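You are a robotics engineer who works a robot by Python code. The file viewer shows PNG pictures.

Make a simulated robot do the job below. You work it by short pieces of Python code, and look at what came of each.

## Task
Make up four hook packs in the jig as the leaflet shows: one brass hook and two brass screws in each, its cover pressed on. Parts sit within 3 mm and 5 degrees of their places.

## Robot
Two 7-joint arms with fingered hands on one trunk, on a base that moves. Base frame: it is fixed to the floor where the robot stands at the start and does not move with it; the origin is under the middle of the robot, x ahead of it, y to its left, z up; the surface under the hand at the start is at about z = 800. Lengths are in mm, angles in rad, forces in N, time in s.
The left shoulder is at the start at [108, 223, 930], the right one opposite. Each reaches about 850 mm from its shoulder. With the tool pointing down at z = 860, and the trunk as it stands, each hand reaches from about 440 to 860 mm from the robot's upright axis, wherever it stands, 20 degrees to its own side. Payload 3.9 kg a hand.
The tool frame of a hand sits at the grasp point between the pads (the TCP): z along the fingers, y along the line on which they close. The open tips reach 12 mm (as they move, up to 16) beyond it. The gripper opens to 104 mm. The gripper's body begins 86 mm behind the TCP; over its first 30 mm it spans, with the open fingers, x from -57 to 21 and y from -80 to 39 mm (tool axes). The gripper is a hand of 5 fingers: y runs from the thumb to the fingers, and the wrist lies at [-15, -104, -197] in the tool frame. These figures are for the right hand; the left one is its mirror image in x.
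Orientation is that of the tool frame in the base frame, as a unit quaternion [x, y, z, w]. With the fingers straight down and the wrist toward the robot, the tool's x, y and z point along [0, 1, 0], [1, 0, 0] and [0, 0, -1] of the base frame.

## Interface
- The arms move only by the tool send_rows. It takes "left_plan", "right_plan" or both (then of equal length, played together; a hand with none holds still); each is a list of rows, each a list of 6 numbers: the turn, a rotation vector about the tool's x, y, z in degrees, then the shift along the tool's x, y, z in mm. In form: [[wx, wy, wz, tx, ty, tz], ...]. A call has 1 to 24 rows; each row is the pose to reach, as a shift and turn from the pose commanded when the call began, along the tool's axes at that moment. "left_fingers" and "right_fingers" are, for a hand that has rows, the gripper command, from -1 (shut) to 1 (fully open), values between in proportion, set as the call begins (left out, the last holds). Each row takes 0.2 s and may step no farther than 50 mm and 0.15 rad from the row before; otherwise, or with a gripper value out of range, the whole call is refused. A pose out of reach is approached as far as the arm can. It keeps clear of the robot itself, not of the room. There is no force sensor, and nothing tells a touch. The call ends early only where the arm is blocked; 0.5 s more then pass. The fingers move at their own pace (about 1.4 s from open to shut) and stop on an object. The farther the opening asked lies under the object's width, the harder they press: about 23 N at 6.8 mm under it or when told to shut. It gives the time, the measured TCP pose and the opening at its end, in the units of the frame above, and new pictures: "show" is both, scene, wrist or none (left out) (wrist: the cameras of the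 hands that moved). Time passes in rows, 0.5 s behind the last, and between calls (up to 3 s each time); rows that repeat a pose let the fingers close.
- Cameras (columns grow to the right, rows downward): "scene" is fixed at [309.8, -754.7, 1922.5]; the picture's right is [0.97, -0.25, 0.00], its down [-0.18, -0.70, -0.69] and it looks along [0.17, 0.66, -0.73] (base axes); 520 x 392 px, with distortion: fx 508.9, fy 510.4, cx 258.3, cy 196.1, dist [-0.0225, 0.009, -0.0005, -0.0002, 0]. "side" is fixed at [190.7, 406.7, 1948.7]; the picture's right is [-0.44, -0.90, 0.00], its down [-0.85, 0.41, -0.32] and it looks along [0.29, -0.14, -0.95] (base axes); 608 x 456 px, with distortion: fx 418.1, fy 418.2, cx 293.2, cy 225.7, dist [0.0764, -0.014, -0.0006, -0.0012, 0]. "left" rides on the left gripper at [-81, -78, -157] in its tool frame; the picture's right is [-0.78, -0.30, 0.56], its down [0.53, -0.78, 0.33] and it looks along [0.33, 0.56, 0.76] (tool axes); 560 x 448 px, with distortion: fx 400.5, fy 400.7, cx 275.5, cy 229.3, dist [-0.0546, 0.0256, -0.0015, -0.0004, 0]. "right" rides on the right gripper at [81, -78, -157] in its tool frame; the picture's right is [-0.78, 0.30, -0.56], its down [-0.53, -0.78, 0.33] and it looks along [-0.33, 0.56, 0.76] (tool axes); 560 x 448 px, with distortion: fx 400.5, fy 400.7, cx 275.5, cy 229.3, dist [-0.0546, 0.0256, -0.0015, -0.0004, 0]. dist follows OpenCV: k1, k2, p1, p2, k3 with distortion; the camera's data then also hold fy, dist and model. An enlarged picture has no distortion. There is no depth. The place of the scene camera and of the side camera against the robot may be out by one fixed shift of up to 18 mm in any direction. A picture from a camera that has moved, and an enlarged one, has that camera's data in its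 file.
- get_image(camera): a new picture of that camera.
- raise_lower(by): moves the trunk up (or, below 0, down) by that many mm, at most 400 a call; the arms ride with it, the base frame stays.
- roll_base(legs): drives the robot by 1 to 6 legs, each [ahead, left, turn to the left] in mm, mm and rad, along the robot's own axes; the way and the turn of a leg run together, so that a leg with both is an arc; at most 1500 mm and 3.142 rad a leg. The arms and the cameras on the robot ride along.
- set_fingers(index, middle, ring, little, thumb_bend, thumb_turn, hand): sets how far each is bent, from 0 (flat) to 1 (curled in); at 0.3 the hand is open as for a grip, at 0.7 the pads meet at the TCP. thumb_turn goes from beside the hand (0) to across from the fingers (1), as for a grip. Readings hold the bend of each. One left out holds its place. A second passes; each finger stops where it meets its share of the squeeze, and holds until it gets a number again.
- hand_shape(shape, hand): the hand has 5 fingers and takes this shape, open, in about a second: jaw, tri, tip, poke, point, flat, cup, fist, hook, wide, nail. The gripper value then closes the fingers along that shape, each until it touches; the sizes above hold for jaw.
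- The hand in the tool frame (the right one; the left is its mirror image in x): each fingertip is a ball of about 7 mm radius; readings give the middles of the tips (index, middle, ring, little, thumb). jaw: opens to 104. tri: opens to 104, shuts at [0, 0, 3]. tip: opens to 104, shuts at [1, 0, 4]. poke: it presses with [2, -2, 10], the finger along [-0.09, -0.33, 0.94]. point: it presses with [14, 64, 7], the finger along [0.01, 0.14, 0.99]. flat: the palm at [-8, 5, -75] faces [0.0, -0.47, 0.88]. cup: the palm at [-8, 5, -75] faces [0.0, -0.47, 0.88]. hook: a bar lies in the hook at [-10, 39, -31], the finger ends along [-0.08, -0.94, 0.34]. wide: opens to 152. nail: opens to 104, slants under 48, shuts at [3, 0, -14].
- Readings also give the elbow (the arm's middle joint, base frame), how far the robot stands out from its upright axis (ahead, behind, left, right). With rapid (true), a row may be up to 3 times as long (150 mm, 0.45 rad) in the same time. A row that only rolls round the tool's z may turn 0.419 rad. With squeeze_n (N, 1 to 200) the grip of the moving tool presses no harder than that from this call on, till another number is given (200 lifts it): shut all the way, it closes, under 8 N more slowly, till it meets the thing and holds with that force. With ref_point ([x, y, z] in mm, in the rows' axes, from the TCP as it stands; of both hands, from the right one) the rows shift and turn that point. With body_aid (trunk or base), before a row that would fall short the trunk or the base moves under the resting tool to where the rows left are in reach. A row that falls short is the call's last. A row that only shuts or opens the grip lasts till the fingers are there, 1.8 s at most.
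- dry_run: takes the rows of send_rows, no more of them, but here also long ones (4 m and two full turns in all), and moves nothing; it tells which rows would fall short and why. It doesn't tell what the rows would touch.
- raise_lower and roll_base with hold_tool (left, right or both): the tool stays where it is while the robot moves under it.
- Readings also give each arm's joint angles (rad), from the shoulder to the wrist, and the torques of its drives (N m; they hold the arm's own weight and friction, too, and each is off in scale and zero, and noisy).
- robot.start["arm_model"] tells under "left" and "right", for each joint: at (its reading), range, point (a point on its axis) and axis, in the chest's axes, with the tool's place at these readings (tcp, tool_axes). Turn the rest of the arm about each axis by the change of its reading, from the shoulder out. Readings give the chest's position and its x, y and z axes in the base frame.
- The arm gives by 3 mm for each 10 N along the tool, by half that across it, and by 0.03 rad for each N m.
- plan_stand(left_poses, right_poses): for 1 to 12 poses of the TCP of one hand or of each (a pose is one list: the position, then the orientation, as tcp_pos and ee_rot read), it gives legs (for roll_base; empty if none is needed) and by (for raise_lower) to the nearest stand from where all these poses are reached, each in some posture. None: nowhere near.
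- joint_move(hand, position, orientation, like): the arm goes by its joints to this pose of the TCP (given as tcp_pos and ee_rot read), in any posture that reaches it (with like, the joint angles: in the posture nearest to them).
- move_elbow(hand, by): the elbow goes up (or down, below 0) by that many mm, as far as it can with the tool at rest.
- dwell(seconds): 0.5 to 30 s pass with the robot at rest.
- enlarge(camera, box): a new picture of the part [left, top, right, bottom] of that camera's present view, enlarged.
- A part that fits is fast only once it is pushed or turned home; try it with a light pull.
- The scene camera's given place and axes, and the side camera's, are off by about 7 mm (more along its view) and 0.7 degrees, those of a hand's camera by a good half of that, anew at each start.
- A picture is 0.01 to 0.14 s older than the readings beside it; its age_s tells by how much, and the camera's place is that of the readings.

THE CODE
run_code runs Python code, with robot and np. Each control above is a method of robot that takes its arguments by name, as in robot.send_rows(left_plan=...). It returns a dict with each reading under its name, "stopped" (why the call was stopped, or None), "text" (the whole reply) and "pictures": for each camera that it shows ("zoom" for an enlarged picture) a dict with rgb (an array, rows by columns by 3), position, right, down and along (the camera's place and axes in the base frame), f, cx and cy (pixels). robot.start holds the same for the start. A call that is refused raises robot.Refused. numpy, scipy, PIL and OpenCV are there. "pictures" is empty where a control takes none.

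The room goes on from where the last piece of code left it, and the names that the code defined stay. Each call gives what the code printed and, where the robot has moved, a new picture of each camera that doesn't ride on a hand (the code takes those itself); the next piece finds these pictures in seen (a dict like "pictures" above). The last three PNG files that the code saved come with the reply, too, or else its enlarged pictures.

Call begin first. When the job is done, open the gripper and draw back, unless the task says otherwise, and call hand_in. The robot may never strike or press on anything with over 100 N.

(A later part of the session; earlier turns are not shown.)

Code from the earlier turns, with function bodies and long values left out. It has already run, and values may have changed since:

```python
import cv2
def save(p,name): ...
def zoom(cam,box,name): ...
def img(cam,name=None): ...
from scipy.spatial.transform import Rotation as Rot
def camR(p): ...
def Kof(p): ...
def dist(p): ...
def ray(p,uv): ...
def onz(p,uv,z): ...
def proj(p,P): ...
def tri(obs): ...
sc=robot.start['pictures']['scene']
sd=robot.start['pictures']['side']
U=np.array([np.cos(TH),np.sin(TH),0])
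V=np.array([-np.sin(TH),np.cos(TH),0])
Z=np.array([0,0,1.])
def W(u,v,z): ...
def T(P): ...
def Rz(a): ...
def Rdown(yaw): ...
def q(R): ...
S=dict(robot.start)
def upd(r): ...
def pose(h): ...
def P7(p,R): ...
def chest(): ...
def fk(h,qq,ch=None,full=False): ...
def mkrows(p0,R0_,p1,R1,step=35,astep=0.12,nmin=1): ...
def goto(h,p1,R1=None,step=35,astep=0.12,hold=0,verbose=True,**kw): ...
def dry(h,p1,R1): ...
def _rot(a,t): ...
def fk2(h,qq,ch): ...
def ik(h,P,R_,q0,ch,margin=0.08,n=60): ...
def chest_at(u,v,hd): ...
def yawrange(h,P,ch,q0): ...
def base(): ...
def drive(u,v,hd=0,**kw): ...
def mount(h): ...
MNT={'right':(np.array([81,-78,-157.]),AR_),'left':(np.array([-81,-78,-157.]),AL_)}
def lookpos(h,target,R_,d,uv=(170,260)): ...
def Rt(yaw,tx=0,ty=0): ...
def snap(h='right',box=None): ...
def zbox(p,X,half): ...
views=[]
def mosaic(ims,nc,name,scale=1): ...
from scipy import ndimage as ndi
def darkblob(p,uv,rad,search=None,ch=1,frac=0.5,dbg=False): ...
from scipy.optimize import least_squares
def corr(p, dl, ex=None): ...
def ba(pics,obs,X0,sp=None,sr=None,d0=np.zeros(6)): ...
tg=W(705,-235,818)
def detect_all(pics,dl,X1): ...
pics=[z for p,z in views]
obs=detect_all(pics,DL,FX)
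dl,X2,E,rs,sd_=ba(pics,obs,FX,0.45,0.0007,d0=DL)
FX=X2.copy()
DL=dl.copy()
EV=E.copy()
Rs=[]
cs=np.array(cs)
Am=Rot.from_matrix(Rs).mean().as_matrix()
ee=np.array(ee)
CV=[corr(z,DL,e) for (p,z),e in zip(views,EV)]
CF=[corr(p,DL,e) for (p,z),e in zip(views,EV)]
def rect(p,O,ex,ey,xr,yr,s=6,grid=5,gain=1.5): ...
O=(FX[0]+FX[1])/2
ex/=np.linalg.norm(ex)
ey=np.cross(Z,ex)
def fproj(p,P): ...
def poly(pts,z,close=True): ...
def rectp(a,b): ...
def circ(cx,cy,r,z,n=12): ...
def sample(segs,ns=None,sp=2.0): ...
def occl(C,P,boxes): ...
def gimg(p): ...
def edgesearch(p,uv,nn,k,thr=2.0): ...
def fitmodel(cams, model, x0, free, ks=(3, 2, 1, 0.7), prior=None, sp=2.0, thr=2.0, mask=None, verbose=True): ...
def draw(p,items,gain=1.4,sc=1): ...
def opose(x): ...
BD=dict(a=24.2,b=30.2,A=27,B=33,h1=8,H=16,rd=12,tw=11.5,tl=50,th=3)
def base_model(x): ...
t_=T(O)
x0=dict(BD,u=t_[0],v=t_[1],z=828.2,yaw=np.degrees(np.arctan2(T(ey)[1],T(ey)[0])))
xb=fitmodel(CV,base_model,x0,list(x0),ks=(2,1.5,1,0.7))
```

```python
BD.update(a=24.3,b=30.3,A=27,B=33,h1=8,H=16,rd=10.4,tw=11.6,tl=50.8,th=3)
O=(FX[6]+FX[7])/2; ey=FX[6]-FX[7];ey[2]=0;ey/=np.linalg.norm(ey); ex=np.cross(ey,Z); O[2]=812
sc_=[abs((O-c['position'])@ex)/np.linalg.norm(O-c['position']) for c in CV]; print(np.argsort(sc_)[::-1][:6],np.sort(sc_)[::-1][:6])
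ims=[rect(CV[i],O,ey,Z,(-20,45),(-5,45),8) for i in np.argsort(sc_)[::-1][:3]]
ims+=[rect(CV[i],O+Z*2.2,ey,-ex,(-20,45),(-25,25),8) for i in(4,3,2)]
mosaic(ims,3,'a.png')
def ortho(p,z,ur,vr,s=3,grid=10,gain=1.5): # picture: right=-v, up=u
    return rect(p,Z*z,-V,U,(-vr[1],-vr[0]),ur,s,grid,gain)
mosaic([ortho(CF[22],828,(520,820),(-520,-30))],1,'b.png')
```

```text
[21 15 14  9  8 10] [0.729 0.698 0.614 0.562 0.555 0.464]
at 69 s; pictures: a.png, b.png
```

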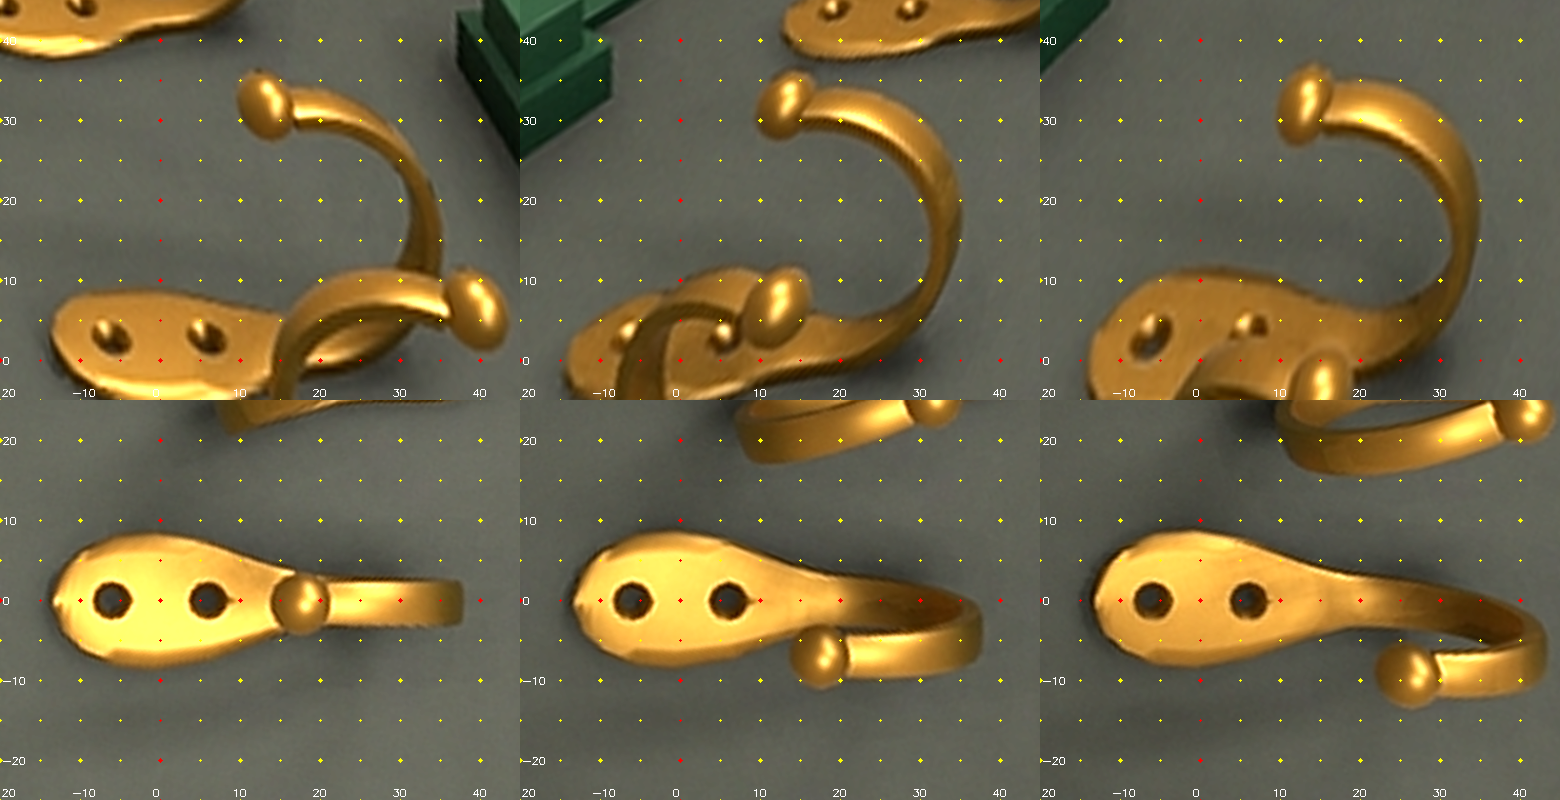

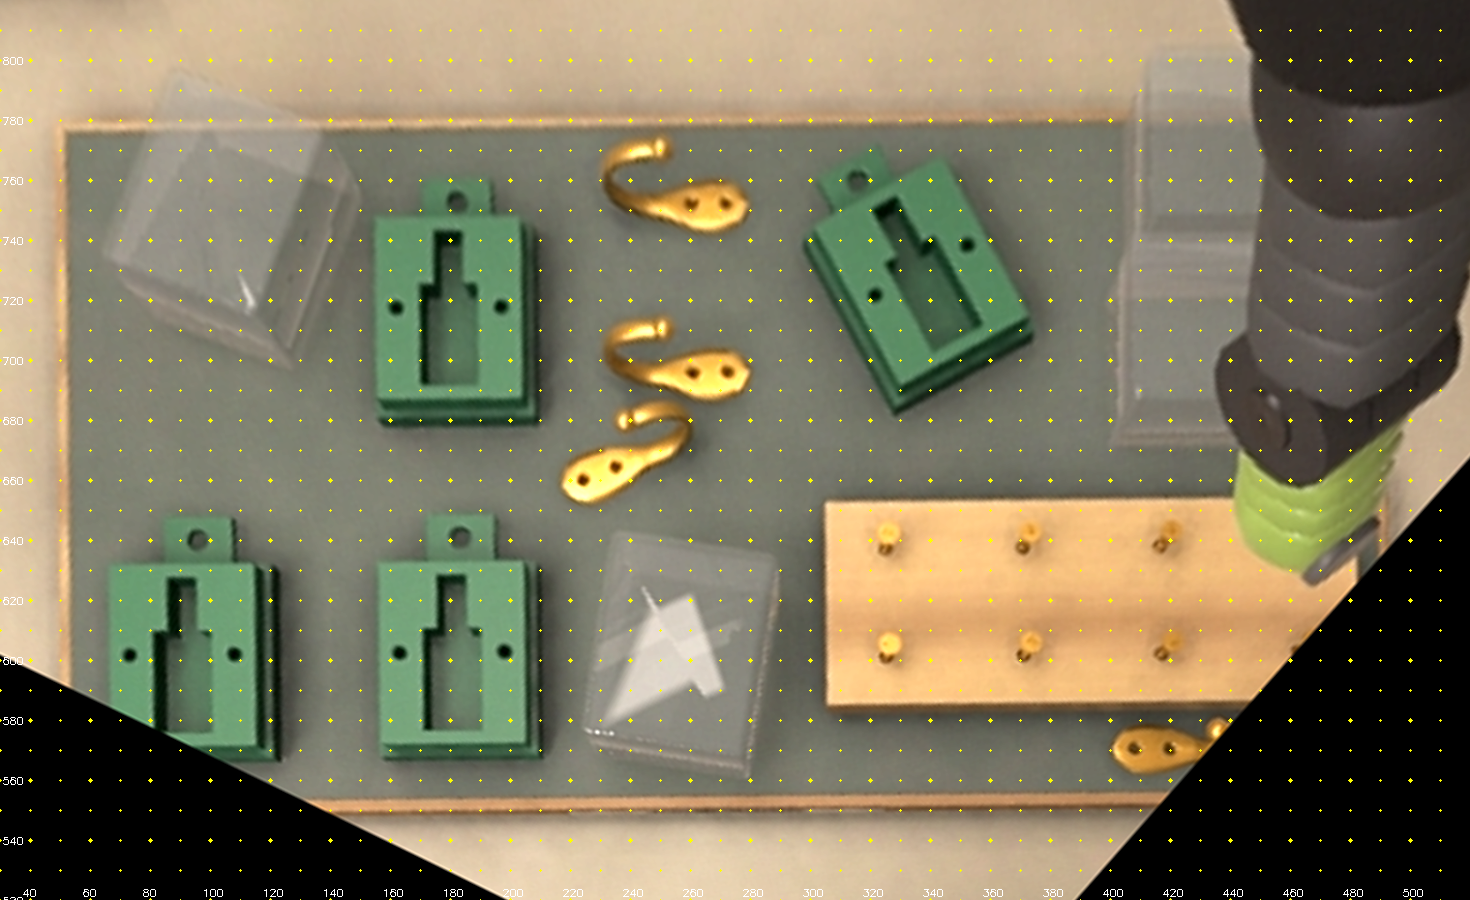

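```python
def tool(p):
    c,A=MNT['right']; R_=camR(p).T@A; u_,s_,vt=np.linalg.svd(R_);R_=u_@vt
    return np.array(p['position'])-R_@c,R_
def fingers(val,h='right',n=1,**kw):
    r=upd(robot.send_rows(**{h+'_plan':[[0,0,0,0,0,0]]*n,h+'_fingers':float(val)},**kw)); return r
def shape(s,h='right'): return upd(robot.hand_shape(shape=s,hand=h))
def fixcam(cam,X,half):
    p=sc if cam=='scene' else sd; uv=proj(p,X)[0]; hx=half*p['rgb'].shape[1]/p['rgb'].shape[0]
    return robot.enlarge(camera=cam,box=[round(uv[0]-hx),round(uv[1]-half),round(uv[0]+hx),round(uv[1]+half)])['pictures']['zoom']
r=goto('right',W(620,-200,1000),Rdown(0))
ims=[]
for s in('jaw','tri','tip'):
    shape(s); 
    for val in(0.0,-0.9):
        fingers(val); print(s,val,S['right_gripper_width'],S['right_bend'],S['right_fingertips'])
        p=snap(); P,R_=tool(p); pc=corr(p,DL)
        z=snap(box=[180,170,430,370]); zc=corr(z,DL)
        ims.append(draw(zc,[np.array(S['right_fingertips'])@R_.T+P]))
    ims.append(draw(fixcam('scene',P+Z*30,40),[]))
mosaic(ims,3,'a.png')
```

```text
right at [ 618.886 -201.298 1000.8  ] err [-1.114 -1.298  0.8  ] rot err [ 0.202  0.278 -0.341] w 103.6
jaw 0.0 51.6 [0.5, 0.5, 0.5, 0.5, 0.5, 1.0] [[6.4, 33.0, 4.3], [-11.3, 33.3, 3.5], [-26.8, 32.9, -0.1], [-41.8, 35.4, -11.6], [0.8, -34.6, 2.9]]
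jaw -0.9 6.4 [0.7, 0.69, 0.68, 0.68, 0.68, 1.0] [[6.5, 7.8, 3.5], [-10.6, 9.6, 2.3], [-27.1, 9.5, 1.0], [-43.0, 12.7, -11.6], [-0.2, -7.5, 1.9]]
tri 0.0 51.8 [0.5, 0.5, 0.95, 0.96, 0.5, 1.0] [[7.6, 32.3, 4.2], [-7.4, 33.6, 3.7], [-24.8, -6.3, -55.4], [-37.0, -7.4, -61.9], [0.4, -34.1, 4.2]]
tri -0.9 7.7 [0.7, 0.7, 0.95, 0.97, 0.67, 1.0] [[7.5, 7.5, 3.0], [-8.8, 8.4, 2.6], [-25.2, -6.5, -55.9], [-35.6, -8.8, -62.4], [-0.6, -8.0, 2.7]]
tip 0.0 51.1 [0.49, 0.93, 0.95, 0.96, 0.52, 1.0] [[1.1, 33.0, 3.3], [-9.3, -3.9, -46.5], [-25.1, -7.3, -55.1], [-37.3, -8.0, -61.0], [-0.3, -32.6, 3.6]]
tip -0.9 3.7 [0.66, 0.93, 0.95, 0.96, 0.68, 1.0] [[0.2, 9.5, 5.4], [-9.3, -3.9, -46.5], [-23.6, -7.1, -55.0], [-37.3, -8.0, -61.0], [0.0, -10.7, 3.1]]
at 83 s; pictures: scene, side, a.png
```

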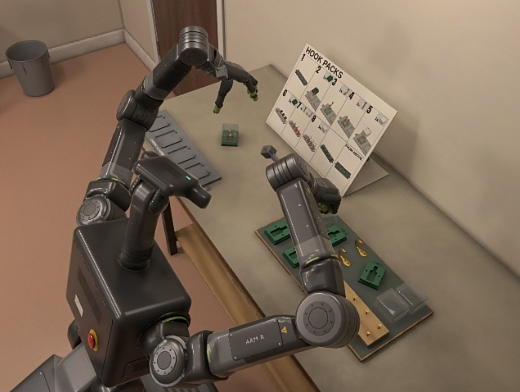

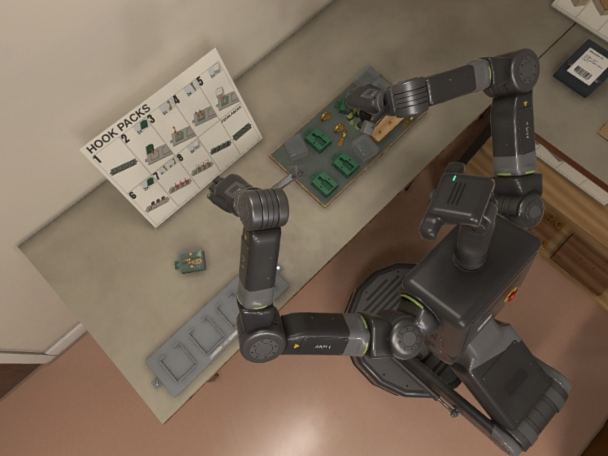

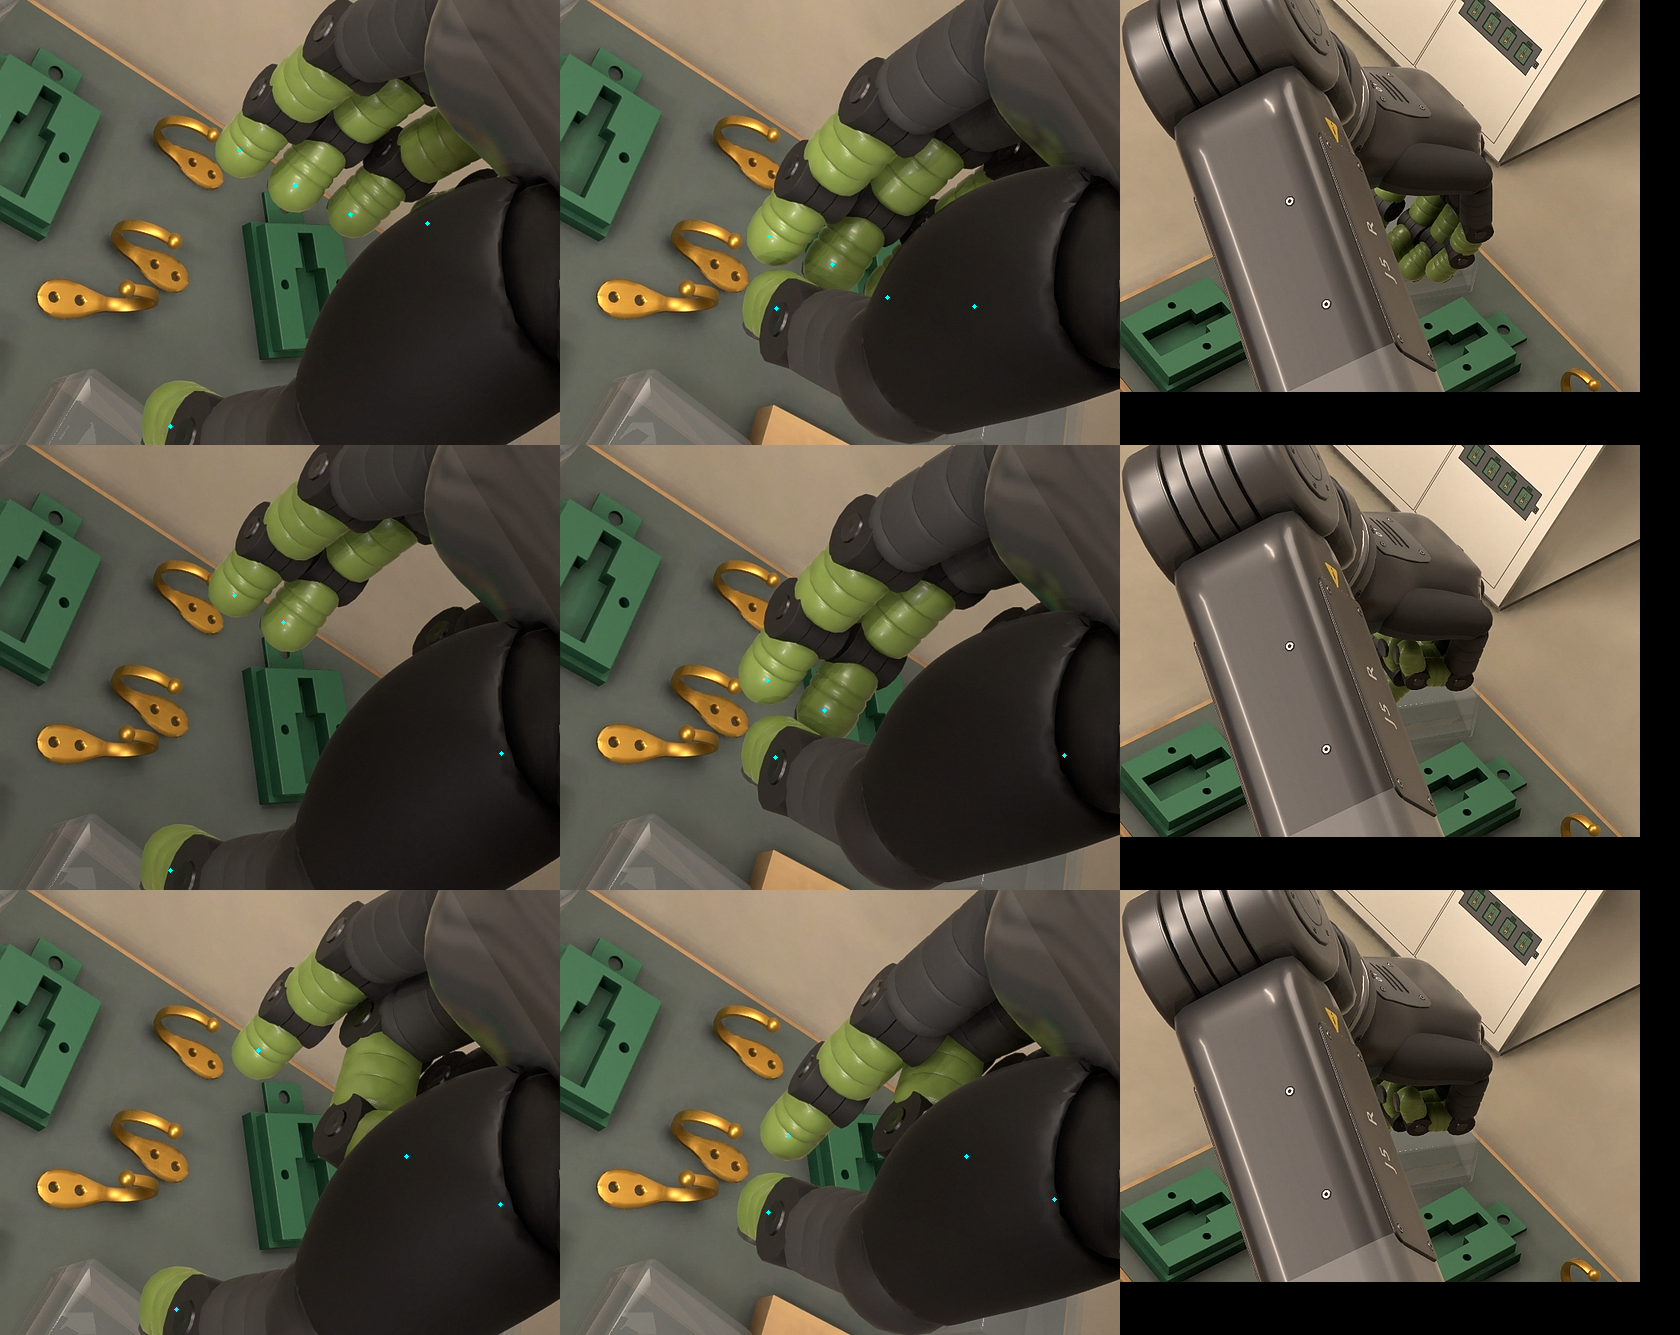

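```python
Pv=W(600,-120,1010); xv=sd['position']-Pv; xv/=np.linalg.norm(xv); yv=U-xv*(U@xv); yv/=np.linalg.norm(yv); Rv=np.stack([xv,yv,np.cross(xv,yv)],1)
print(dry('right',Pv,Rv))
qq,pts=ik('right',Pv,Rv,np.array(S['right_joint angles']),chest());print(qq,T(pts))
```

```text
every row is in reach
right fingertips at the last pose, as now bent (base frame): [[614.0, 79.0, 1011.0], [621.0, 26.0, 1021.0], [627.0, 13.0, 1011.0], [633.0, 4.0, 1002.0], [599.0, 69.0, 1006.0]]
[ 2.015  0.888 -1.287  2.114  1.205 -0.575  1.699] [[ 180.345 -274.944  939.449]
 [ 180.068 -344.444  939.427]
 [ 241.382 -420.918  946.177]
 [ 398.906 -587.261  969.091]
 [ 444.665 -505.479 1000.285]
 [ 503.586 -316.529 1056.242]
 [ 535.353 -273.063 1045.488]]
at 83 s; pictures: scene, side
```

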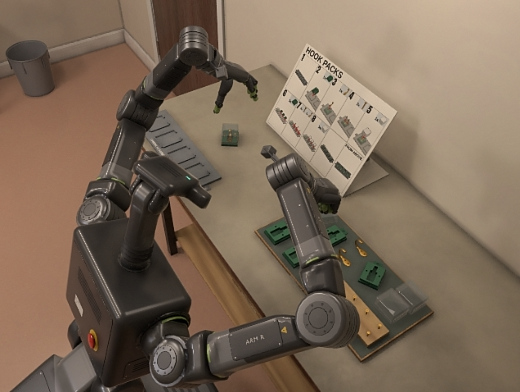

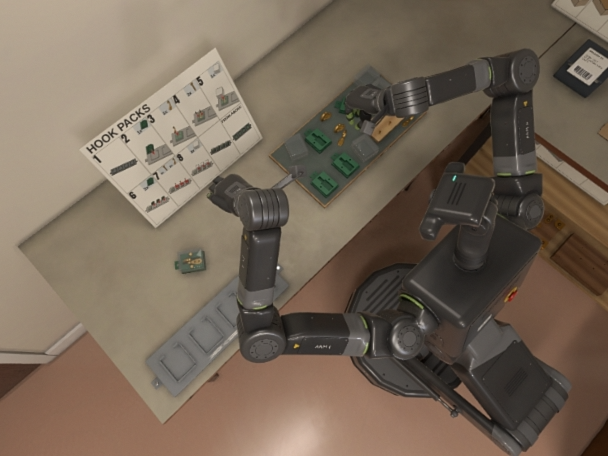

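```python
r=goto('left',W(500,330,1100),Rdown(20))
r=goto('right',Pv,Rv)
ims=[]
for s in('tip','tri','nail'):
    shape(s)
    for val in(0.1,-0.7,-1):
        fingers(val); print(s,val,S['right_gripper_width'],S['right_fingertips'])
        P,R_=pose('right'); z=fixcam('side',P-R_[:,2]*15,25)
        ims.append(rect(z,P,R_[:,1],-R_[:,2],(-60,60),(-25,65),4.5,gain=1.6))
mosaic(ims,3,'a.png')
```

```text
left at [ 506.481  321.315 1097.6  ] err [ 6.481 -8.685 -2.4  ] rot err [ 0.     0.    -1.335] w 103.7
right at [ 599.733 -119.475 1010.5  ] err [-0.267  0.525  0.5  ] rot err [ 0.021 -0.199  0.168] w 4.0
tip 0.1 55.9 [[-0.3, 32.9, 4.0], [-9.3, -3.9, -46.5], [-24.9, -6.9, -55.7], [-37.3, -8.4, -62.2], [0.4, -38.5, 2.7]]
tip -0.7 15.4 [[-0.2, 14.1, 3.5], [-9.3, -3.9, -46.5], [-24.7, -7.2, -54.8], [-36.2, -7.6, -61.4], [-0.2, -15.4, 3.1]]
tip -1 0.0 [[2.4, 5.1, 4.5], [-8.9, -3.5, -48.5], [-24.5, -7.0, -56.9], [-35.4, -8.5, -63.0], [0.6, -3.7, 3.7]]
tri 0.1 56.4 [[9.0, 35.8, 3.2], [-9.5, 34.5, 4.9], [-24.8, -6.5, -54.8], [-36.4, -7.9, -62.2], [-0.6, -35.4, 3.2]]
tri -0.7 14.6 [[9.0, 15.4, 4.2], [-9.5, 14.3, 3.8], [-24.8, -6.5, -54.8], [-36.4, -7.9, -62.2], [0.2, -16.0, 3.0]]
tri -1 0.2 [[8.3, 1.8, 3.9], [-9.6, 2.5, 3.4], [-25.0, -6.8, -57.9], [-36.3, -8.7, -63.7], [0.2, -1.9, 1.7]]
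nail 0.1 57.4 [[0.3, 35.0, -7.1], [-9.4, -3.5, -48.4], [-25.3, -7.9, -55.1], [-35.9, -7.6, -62.1], [0.1, -36.6, -8.3]]
nail -0.7 17.3 [[2.7, 15.0, -14.3], [-7.7, -3.8, -47.0], [-25.3, -7.9, -55.1], [-36.1, -8.0, -61.1], [3.0, -15.7, -14.9]]
nail -1 0.0 [[4.6, 4.0, -12.5], [-7.7, -3.8, -47.0], [-25.3, -7.9, -55.1], [-36.2, -7.2, -61.1], [3.5, -6.7, -15.2]]
at 104 s; pictures: scene, side, a.png
```

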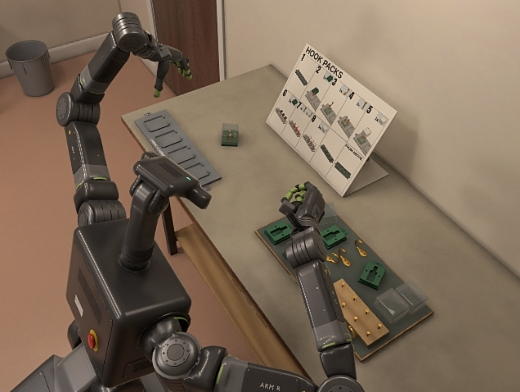

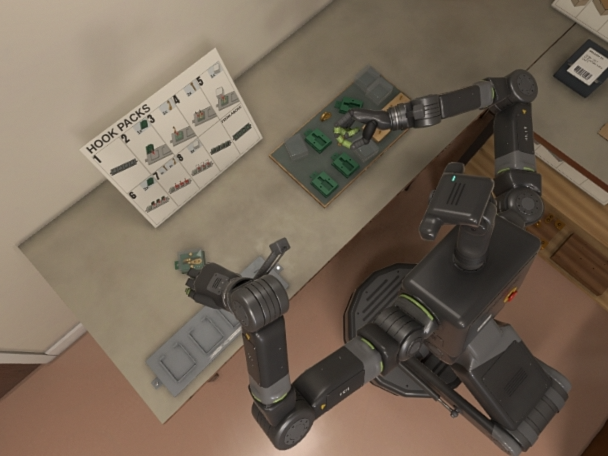

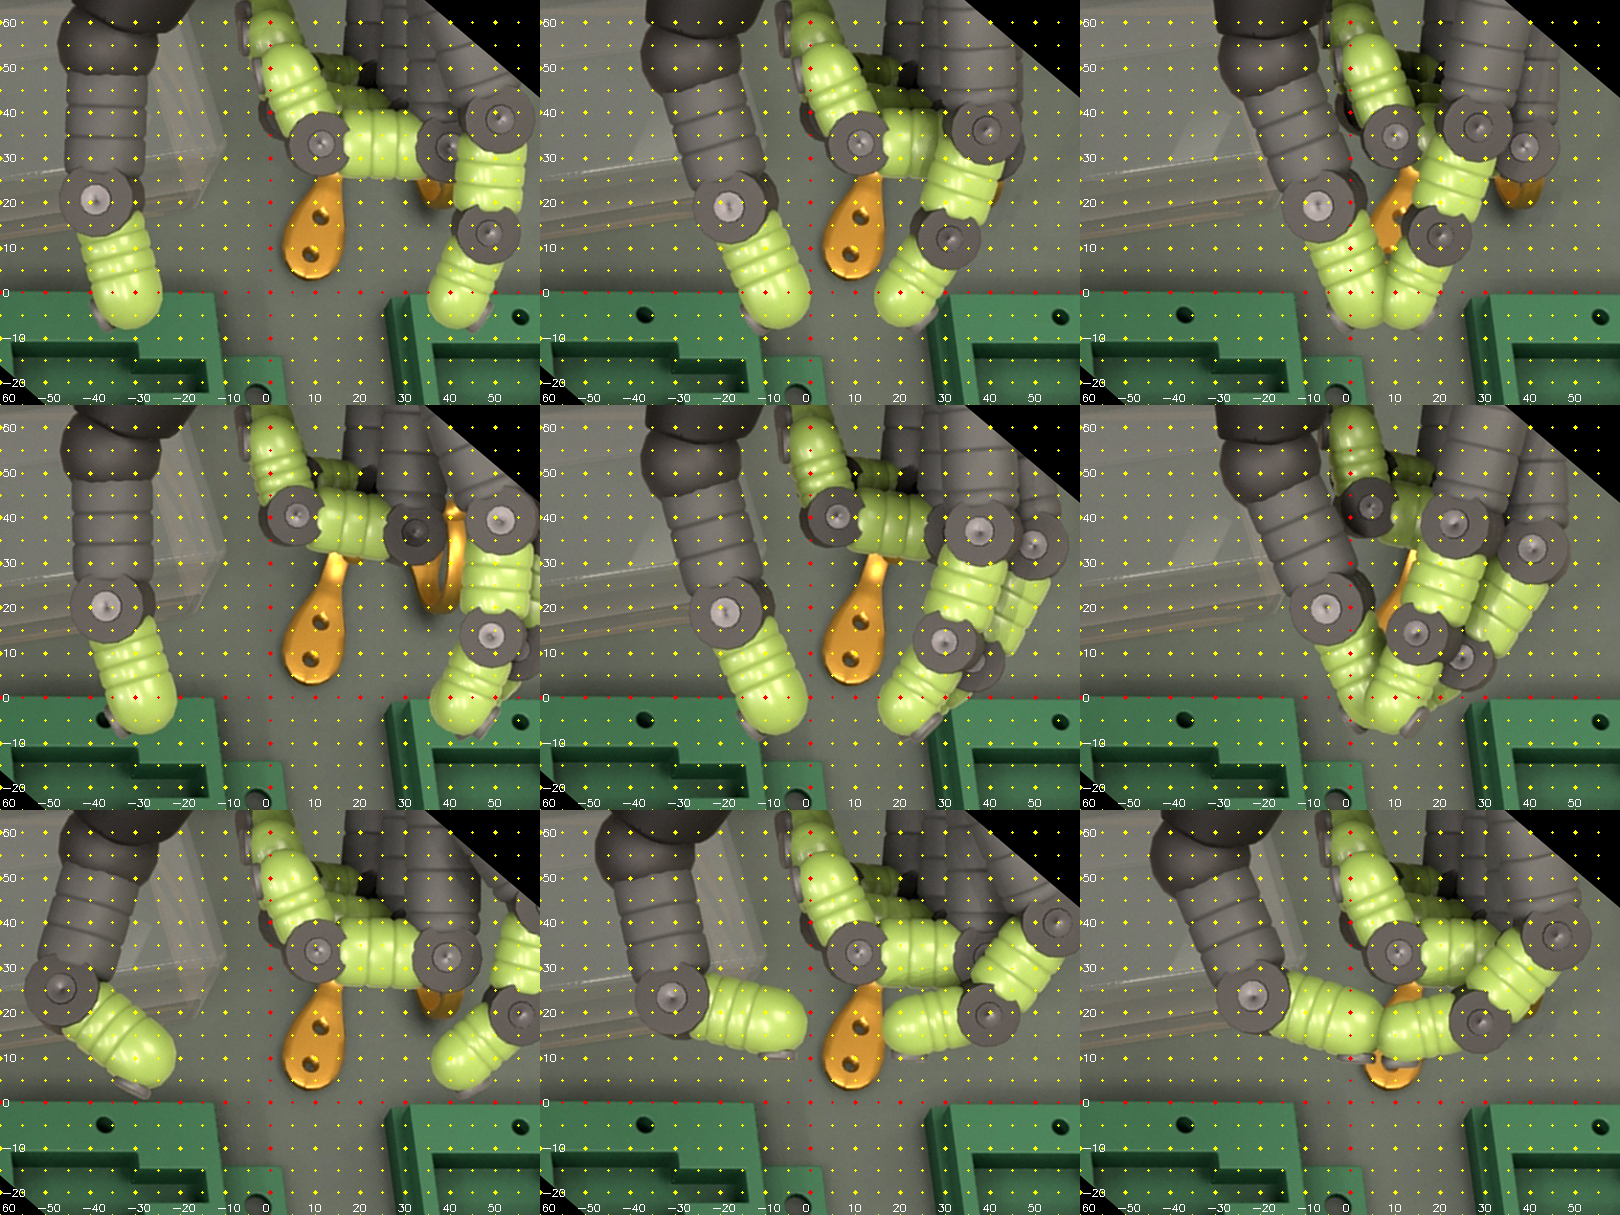

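```python
shape('tip'); fingers(-0.6)
r=goto('right',W(620,-250,1000),Rdown(0))
def look(tg,yaw,tx=0,ty=0,d=330,uv=(160,250),half=110,minz=900):
    R_=Rt(yaw,tx,ty);P=lookpos('right',tg,R_,d,uv)
    qq,pts=ik('right',P,R_,np.array(S['right_joint angles']),chest(),margin=0.05)
    if qq is None or P[2]<minz: print('skip',yaw,tx,ty,d,T(P));return None
    r=goto('right',P,R_,hold=2,verbose=False)
    p=snap(); z=snap(box=zbox(p,tg,half)); return corr(p,DL),corr(z,DL)
tg=W(615,-400,830); SV=[]
for a in[(0,0,0),(-45,0,0),(-30,20,20),(40,0,0),(80,0,0),(0,-20,0,360)]:
    o=look(tg,*a,half=125)
    if o: SV.append(o)
mosaic([draw(z,[]) for p,z in SV],3,'a.png')
tg=W(730,-440,835); CVW=[]
for a in[(0,0,0),(-45,0,0),(-30,20,10),(30,0,0),(0,-20,0,380),(-60,-10,-10,380)]:
    o=look(tg,*a,half=90)
    if o: CVW.append(o)
mosaic([draw(z,[],gain=1.7) for p,z in CVW],3,'b.png')
```

```text
right at [ 619.845 -252.711  999.6  ] err [-0.155 -2.711 -0.4  ] rot err [ 0.227  0.118 -0.181] w 21.0
at 138 s; pictures: scene, side, a.png, b.png
```

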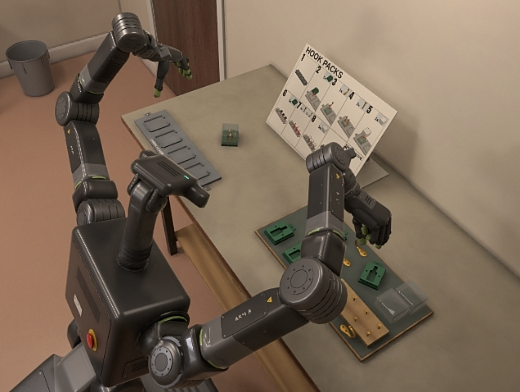

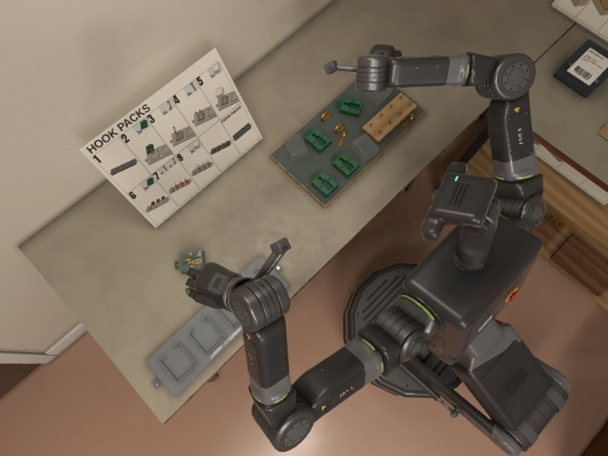

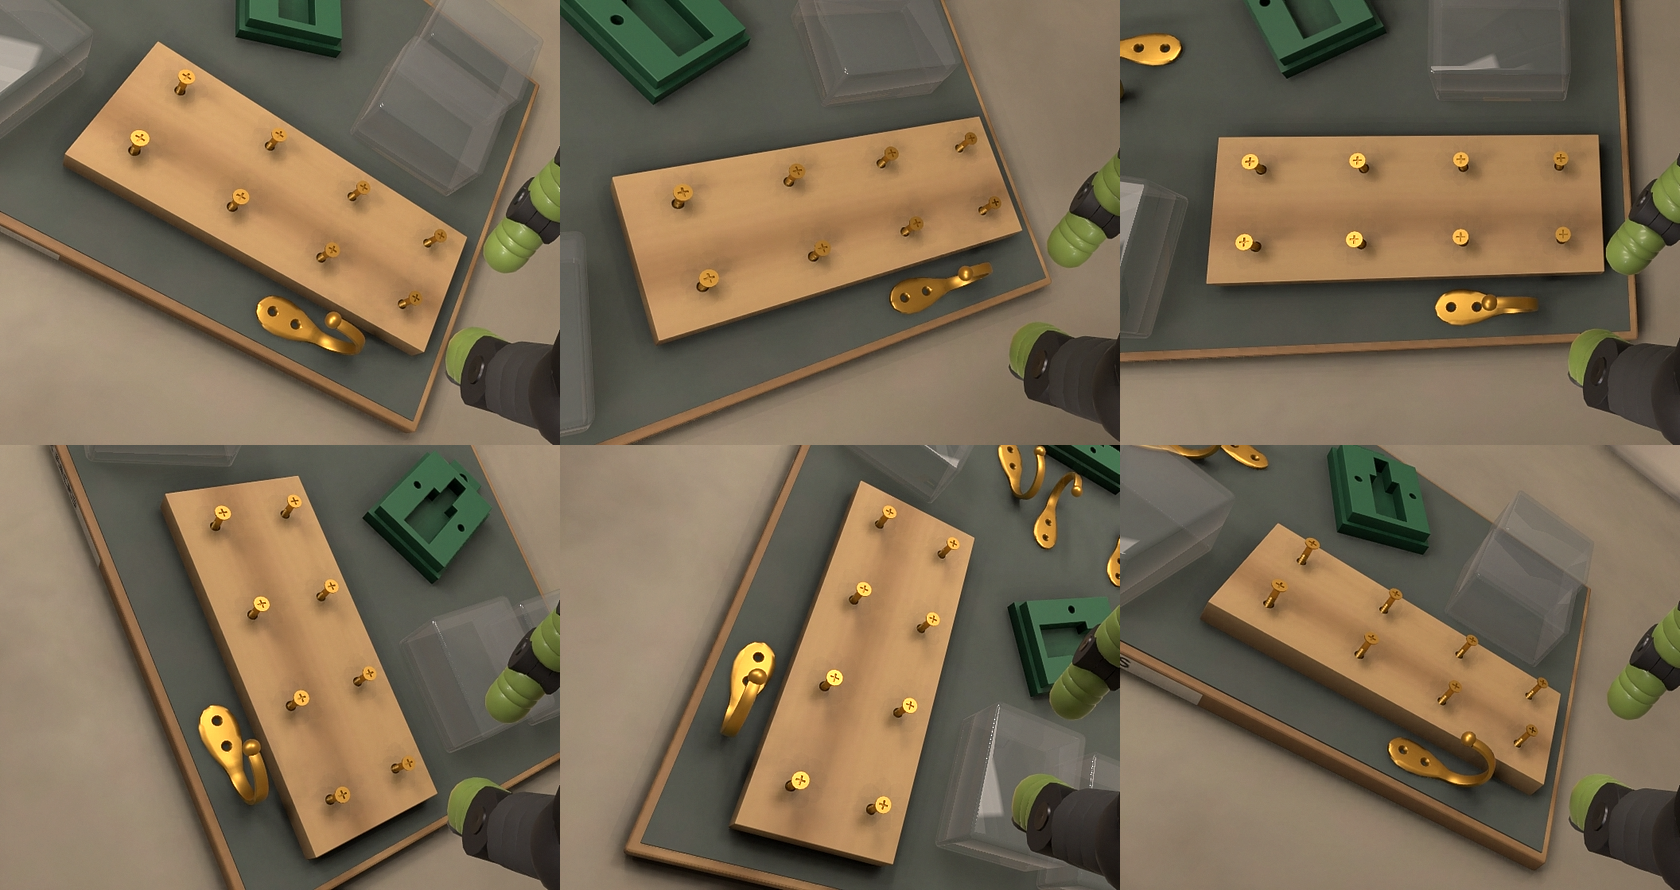

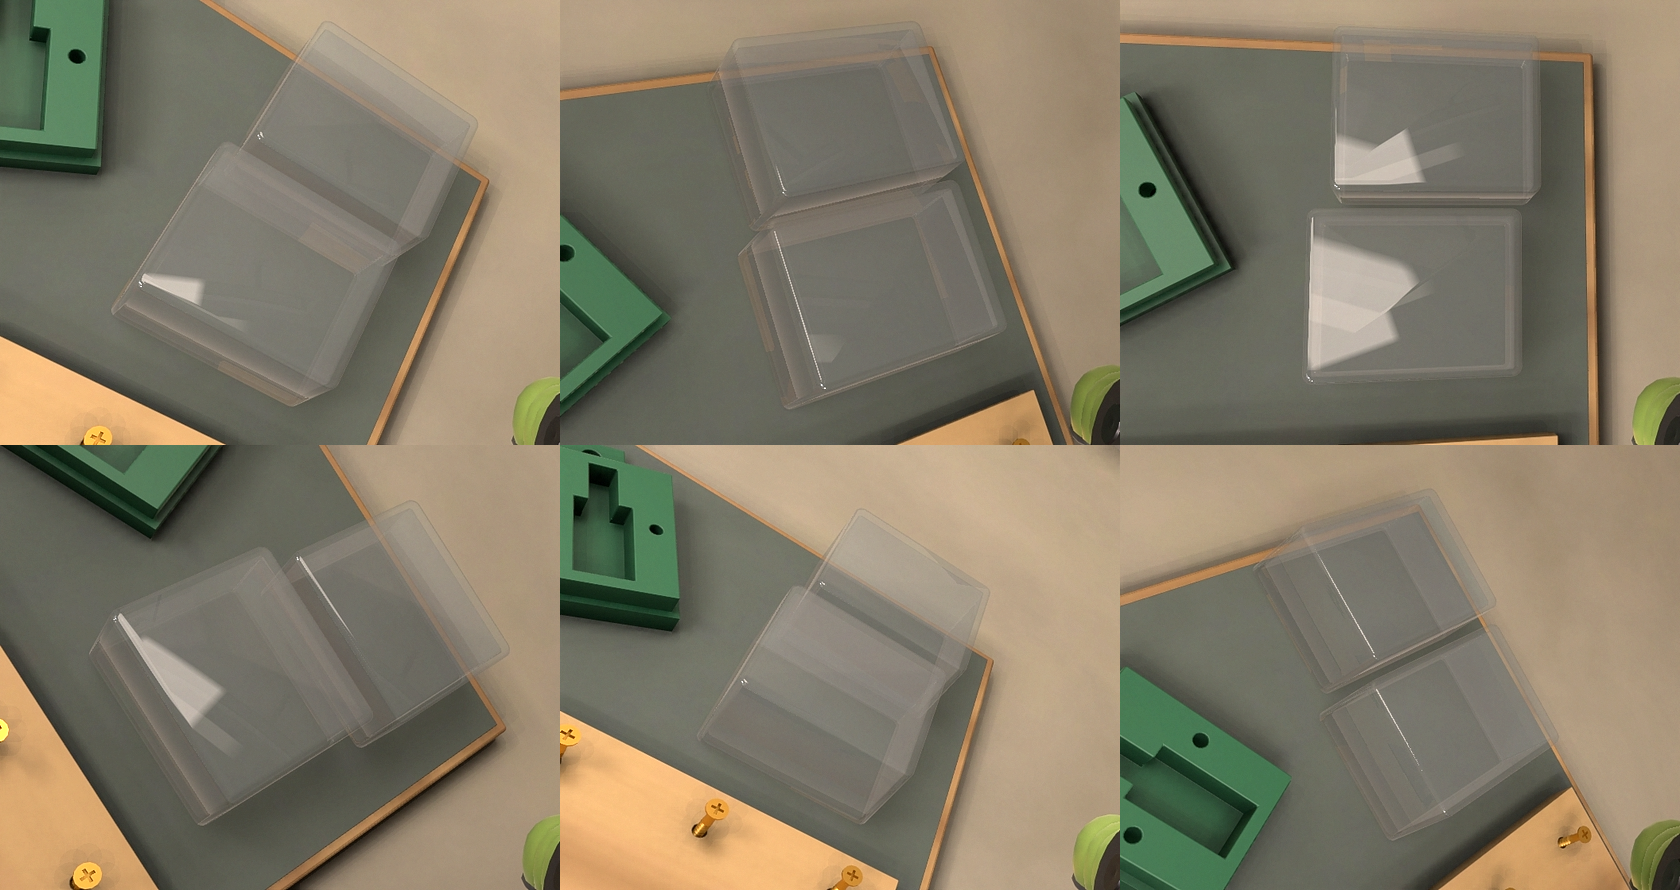

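```python
heads=[[(186,77),(139,138),(278,134),(240,196),(362,188),(332,250),(440,235),(415,298)],
[(123,193),(149,278),(236,173),(262,249),(329,155),(354,224),(409,139),(432,204)],
[(129,161),(123,242),(237,160),(234,239),(340,159),(340,237),(440,158),(443,234)],
[(294,57),(222,68),(331,141),(261,159),(369,229),(301,253),(408,318),(342,349)],
[(392,99),(327,68),(372,175),(302,145),(349,260),(273,233),(323,359),(240,335)],
[(192,99),(159,141),(274,150),(252,193),(352,196),(334,242),(423,237),(411,285)]]
SCR=[]
for j in range(8):
    X,e=tri([(SV[i][1],heads[i][j]) for i in range(6)]);SCR.append(T(X));print(T(X),e.round(1))
SCR=np.array(SCR)
for pts in([(0,(158,42)),(1,(52,177)),(2,(99,138)),(3,(299,31))],[(0,(64,156)),(1,(99,342)),(2,(87,283)),(3,(164,48)),(4,(301,36))],[(1,(461,231)),(2,(484,271)),(4,(170,379))],[(1,(419,117)),(2,(478,135)),(4,(333,419))]):
    X,e=tri([(SV[i][1],uv) for i,uv in pts]);print('block',T(X),e.round(1))
mosaic([ortho(CVW[i][1],z,(665,795),(-490,-385),5,5,1.9) for z in(812,852) for i in(0,1,2)],3,'a.png')
```

```text
[ 637.897 -325.956  839.294] [0.5 1.1 0.9 0.3 0.3 1. ]
[ 601.867 -326.29   839.209] [0.5 1.3 0.7 0.4 0.3 0.9]
[ 638.536 -371.565  838.733] [0.5 1.2 0.5 0.6 0.6 1.2]
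[ 602.387 -372.178  839.587] [0.7 0.9 0.4 0.3 0.2 0.7]
[ 638.793 -417.48   839.091] [0.7 0.4 0.6 0.4 1.  1. ]
[ 602.992 -417.893  838.889] [0.1 0.7 0.1 0.4 0.6 1. ]
[ 639.225 -463.23   840.091] [0.5 0.3 0.3 0.2 0.9 0.8]
[ 603.536 -463.655  839.15 ] [0.2 0.3 0.5 0.3 0.9 0.7]
block [ 653.01  -306.486  826.954] [0.9 0.4 0.1 0.6]
block [ 585.659 -306.968  826.49 ] [1.2 0.6 0.5 0.7 1. ]
block [ 587.278 -483.908  826.834] [0.1 0.5 0.6]
block [ 654.549 -482.788  828.687] [0.3 0.3 0.5]
at 138 s; pictures: a.png
```

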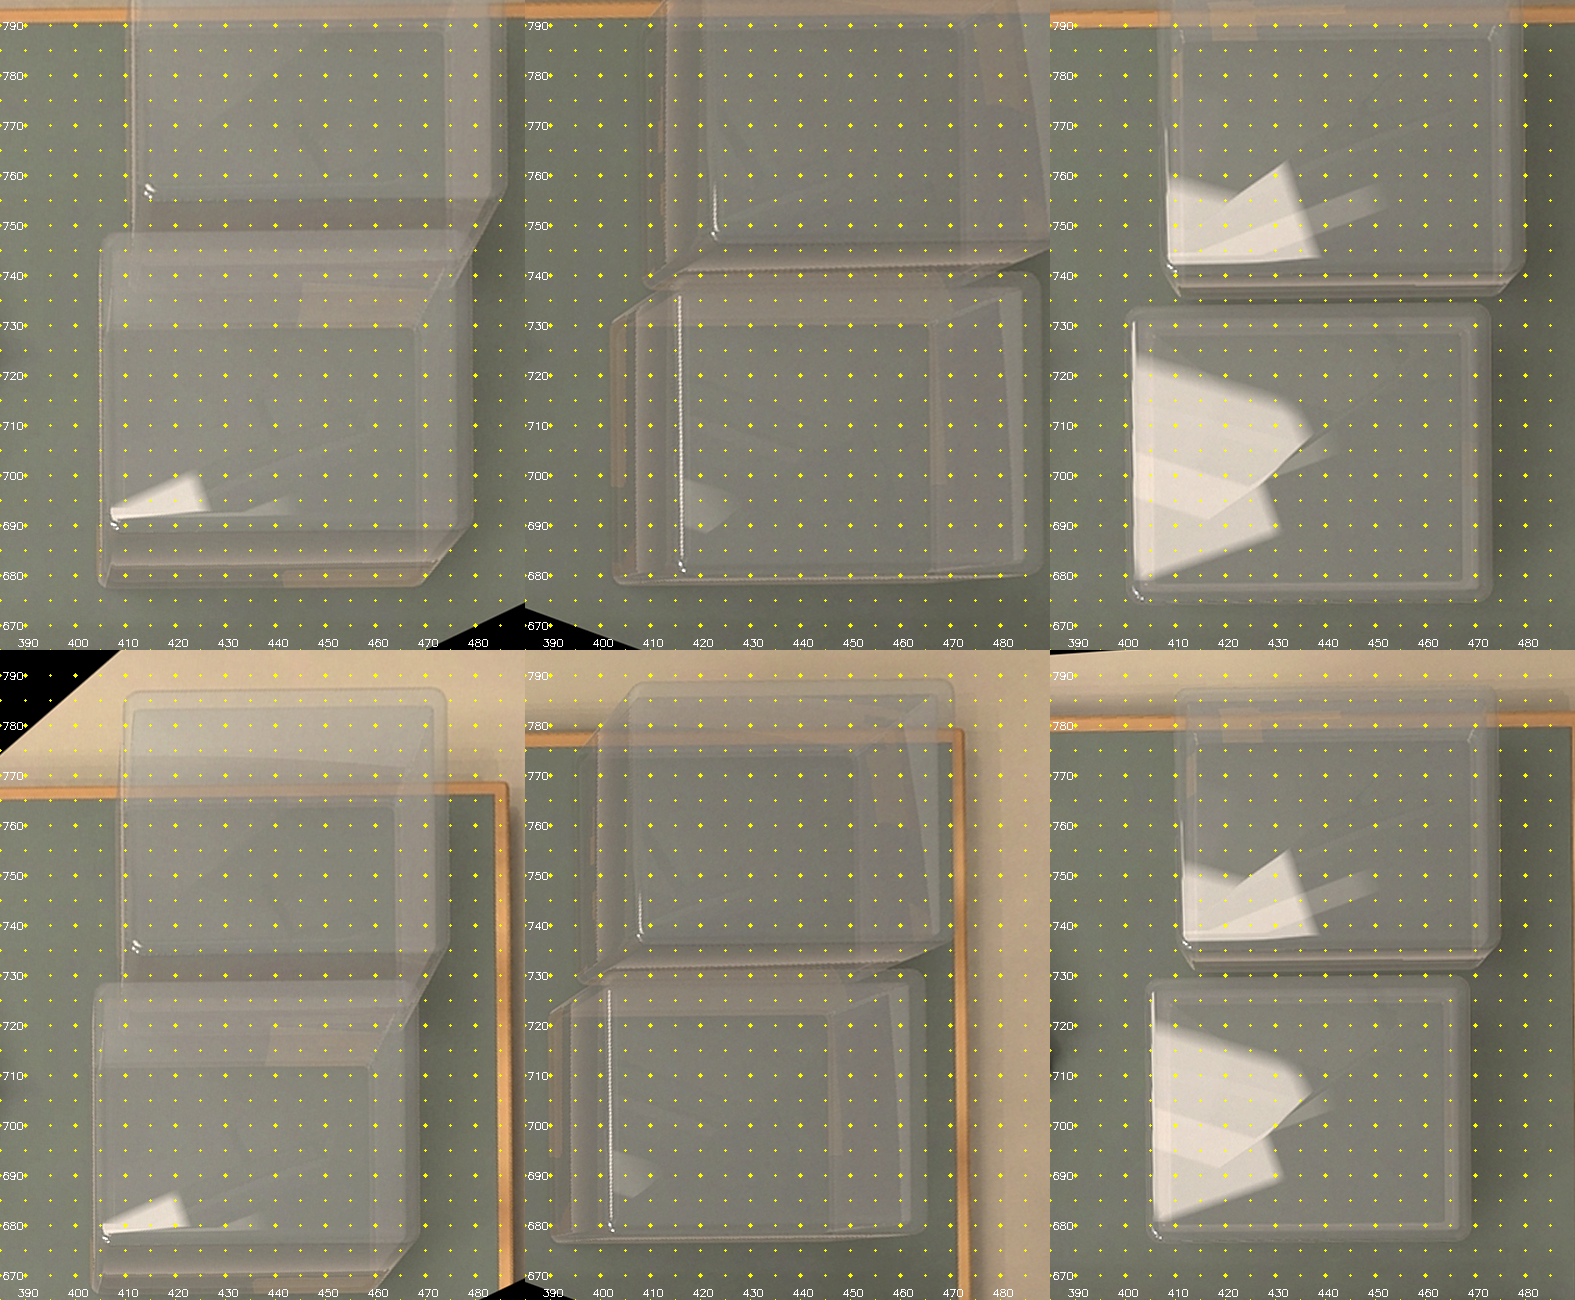

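```python
CD=dict(A=26.5,B=32.5,H=38,ro=0.5)
def cover_model(x):
    d=dict(CD);d.update(x);A,B,H,ro=d['A'],d['B'],d['H'],d['ro']; c=2.5
    def ring(a,b,z): return [(np.array([-a+c,-b,z]),np.array([a-c,-b,z])),(np.array([a,-b+c,z]),np.array([a,b-c,z])),(np.array([a-c,b,z]),np.array([-a+c,b,z])),(np.array([-a,b-c,z]),np.array([-a,-b+c,z]))]
    segs=ring(A,B,0.)+ring(A-ro,B-ro,H-ro)+[(np.array([sx*(A-ro),sy*(B-ro),c]),np.array([sx*(A-ro),sy*(B-ro),H-c])) for sx in(-1,1) for sy in(-1,1)]
    return (segs,[])+opose(d)
def silmask(p,uv,Pw):
    hull=cv2.convexHull(uv.astype(np.float32)); return np.array([cv2.pointPolygonTest(hull,(float(a),float(b)),True)<0.6 for a,b in uv])
def fingermask(p,uv,Pw):
    g=np.array(p['rgb']).astype(float); m=((g[...,1]>g[...,2]*1.6)&(g[...,0]>g[...,2]*1.25)&(g[...,1]>g[...,0]*1.05))|(g.max(2)<45)
    m=ndi.binary_dilation(ndi.binary_opening(m,iterations=2),iterations=5); H,Wd=m.shape
    return ~m[np.clip(uv[:,1].astype(int),0,H-1),np.clip(uv[:,0].astype(int),0,Wd-1)]
cmask=lambda p,uv,Pw: silmask(p,uv,Pw)&fingermask(p,uv,Pw)
xc=fitmodel(CV+CF,cover_model,dict(CD,u=600,v=-257,z=812,yaw=-8),['u','v','yaw','A','B','H'],ks=(4,3,2,1),mask=cmask,thr=1.0)
mosaic([draw(CF[i],[cover_model(xc)],gain=1.8) for i in(0,1,4,6,21,23)],3,'a.png')
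BASES={}
for n,(u,v,yw) in dict(B1=(602,-90.5,0.6),B2=(603,-181,0.6),B3=(717.7,-180,0.6),B4=(730,-337,28)).items():
    BASES[n]=fitmodel(CF+CV,base_model,dict(u=u,v=v,z=828.1,yaw=yw),['u','v','z','yaw'],ks=(2,1,0.7))
```

```text
fit n 5084 inl 2941 med 0.198 {'u': 600.11, 'v': -258.42, 'yaw': -9.11, 'A': 26.8, 'B': 32.84, 'H': 37.63}
fit n 3500 inl 1987 med 0.207 {'u': 601.78, 'v': -90.85, 'z': 827.95, 'yaw': 0.52}
fit n 15752 inl 10803 med 0.153 {'u': 602.8, 'v': -180.99, 'z': 828.08, 'yaw': 0.59}
fit n 25311 inl 17995 med 0.150 {'u': 717.78, 'v': -179.83, 'z': 828.09, 'yaw': 0.61}
fit n 22800 inl 14732 med 0.175 {'u': 730.17, 'v': -337.22, 'z': 828.27, 'yaw': 28.69}
at 138 s; pictures: a.png
```

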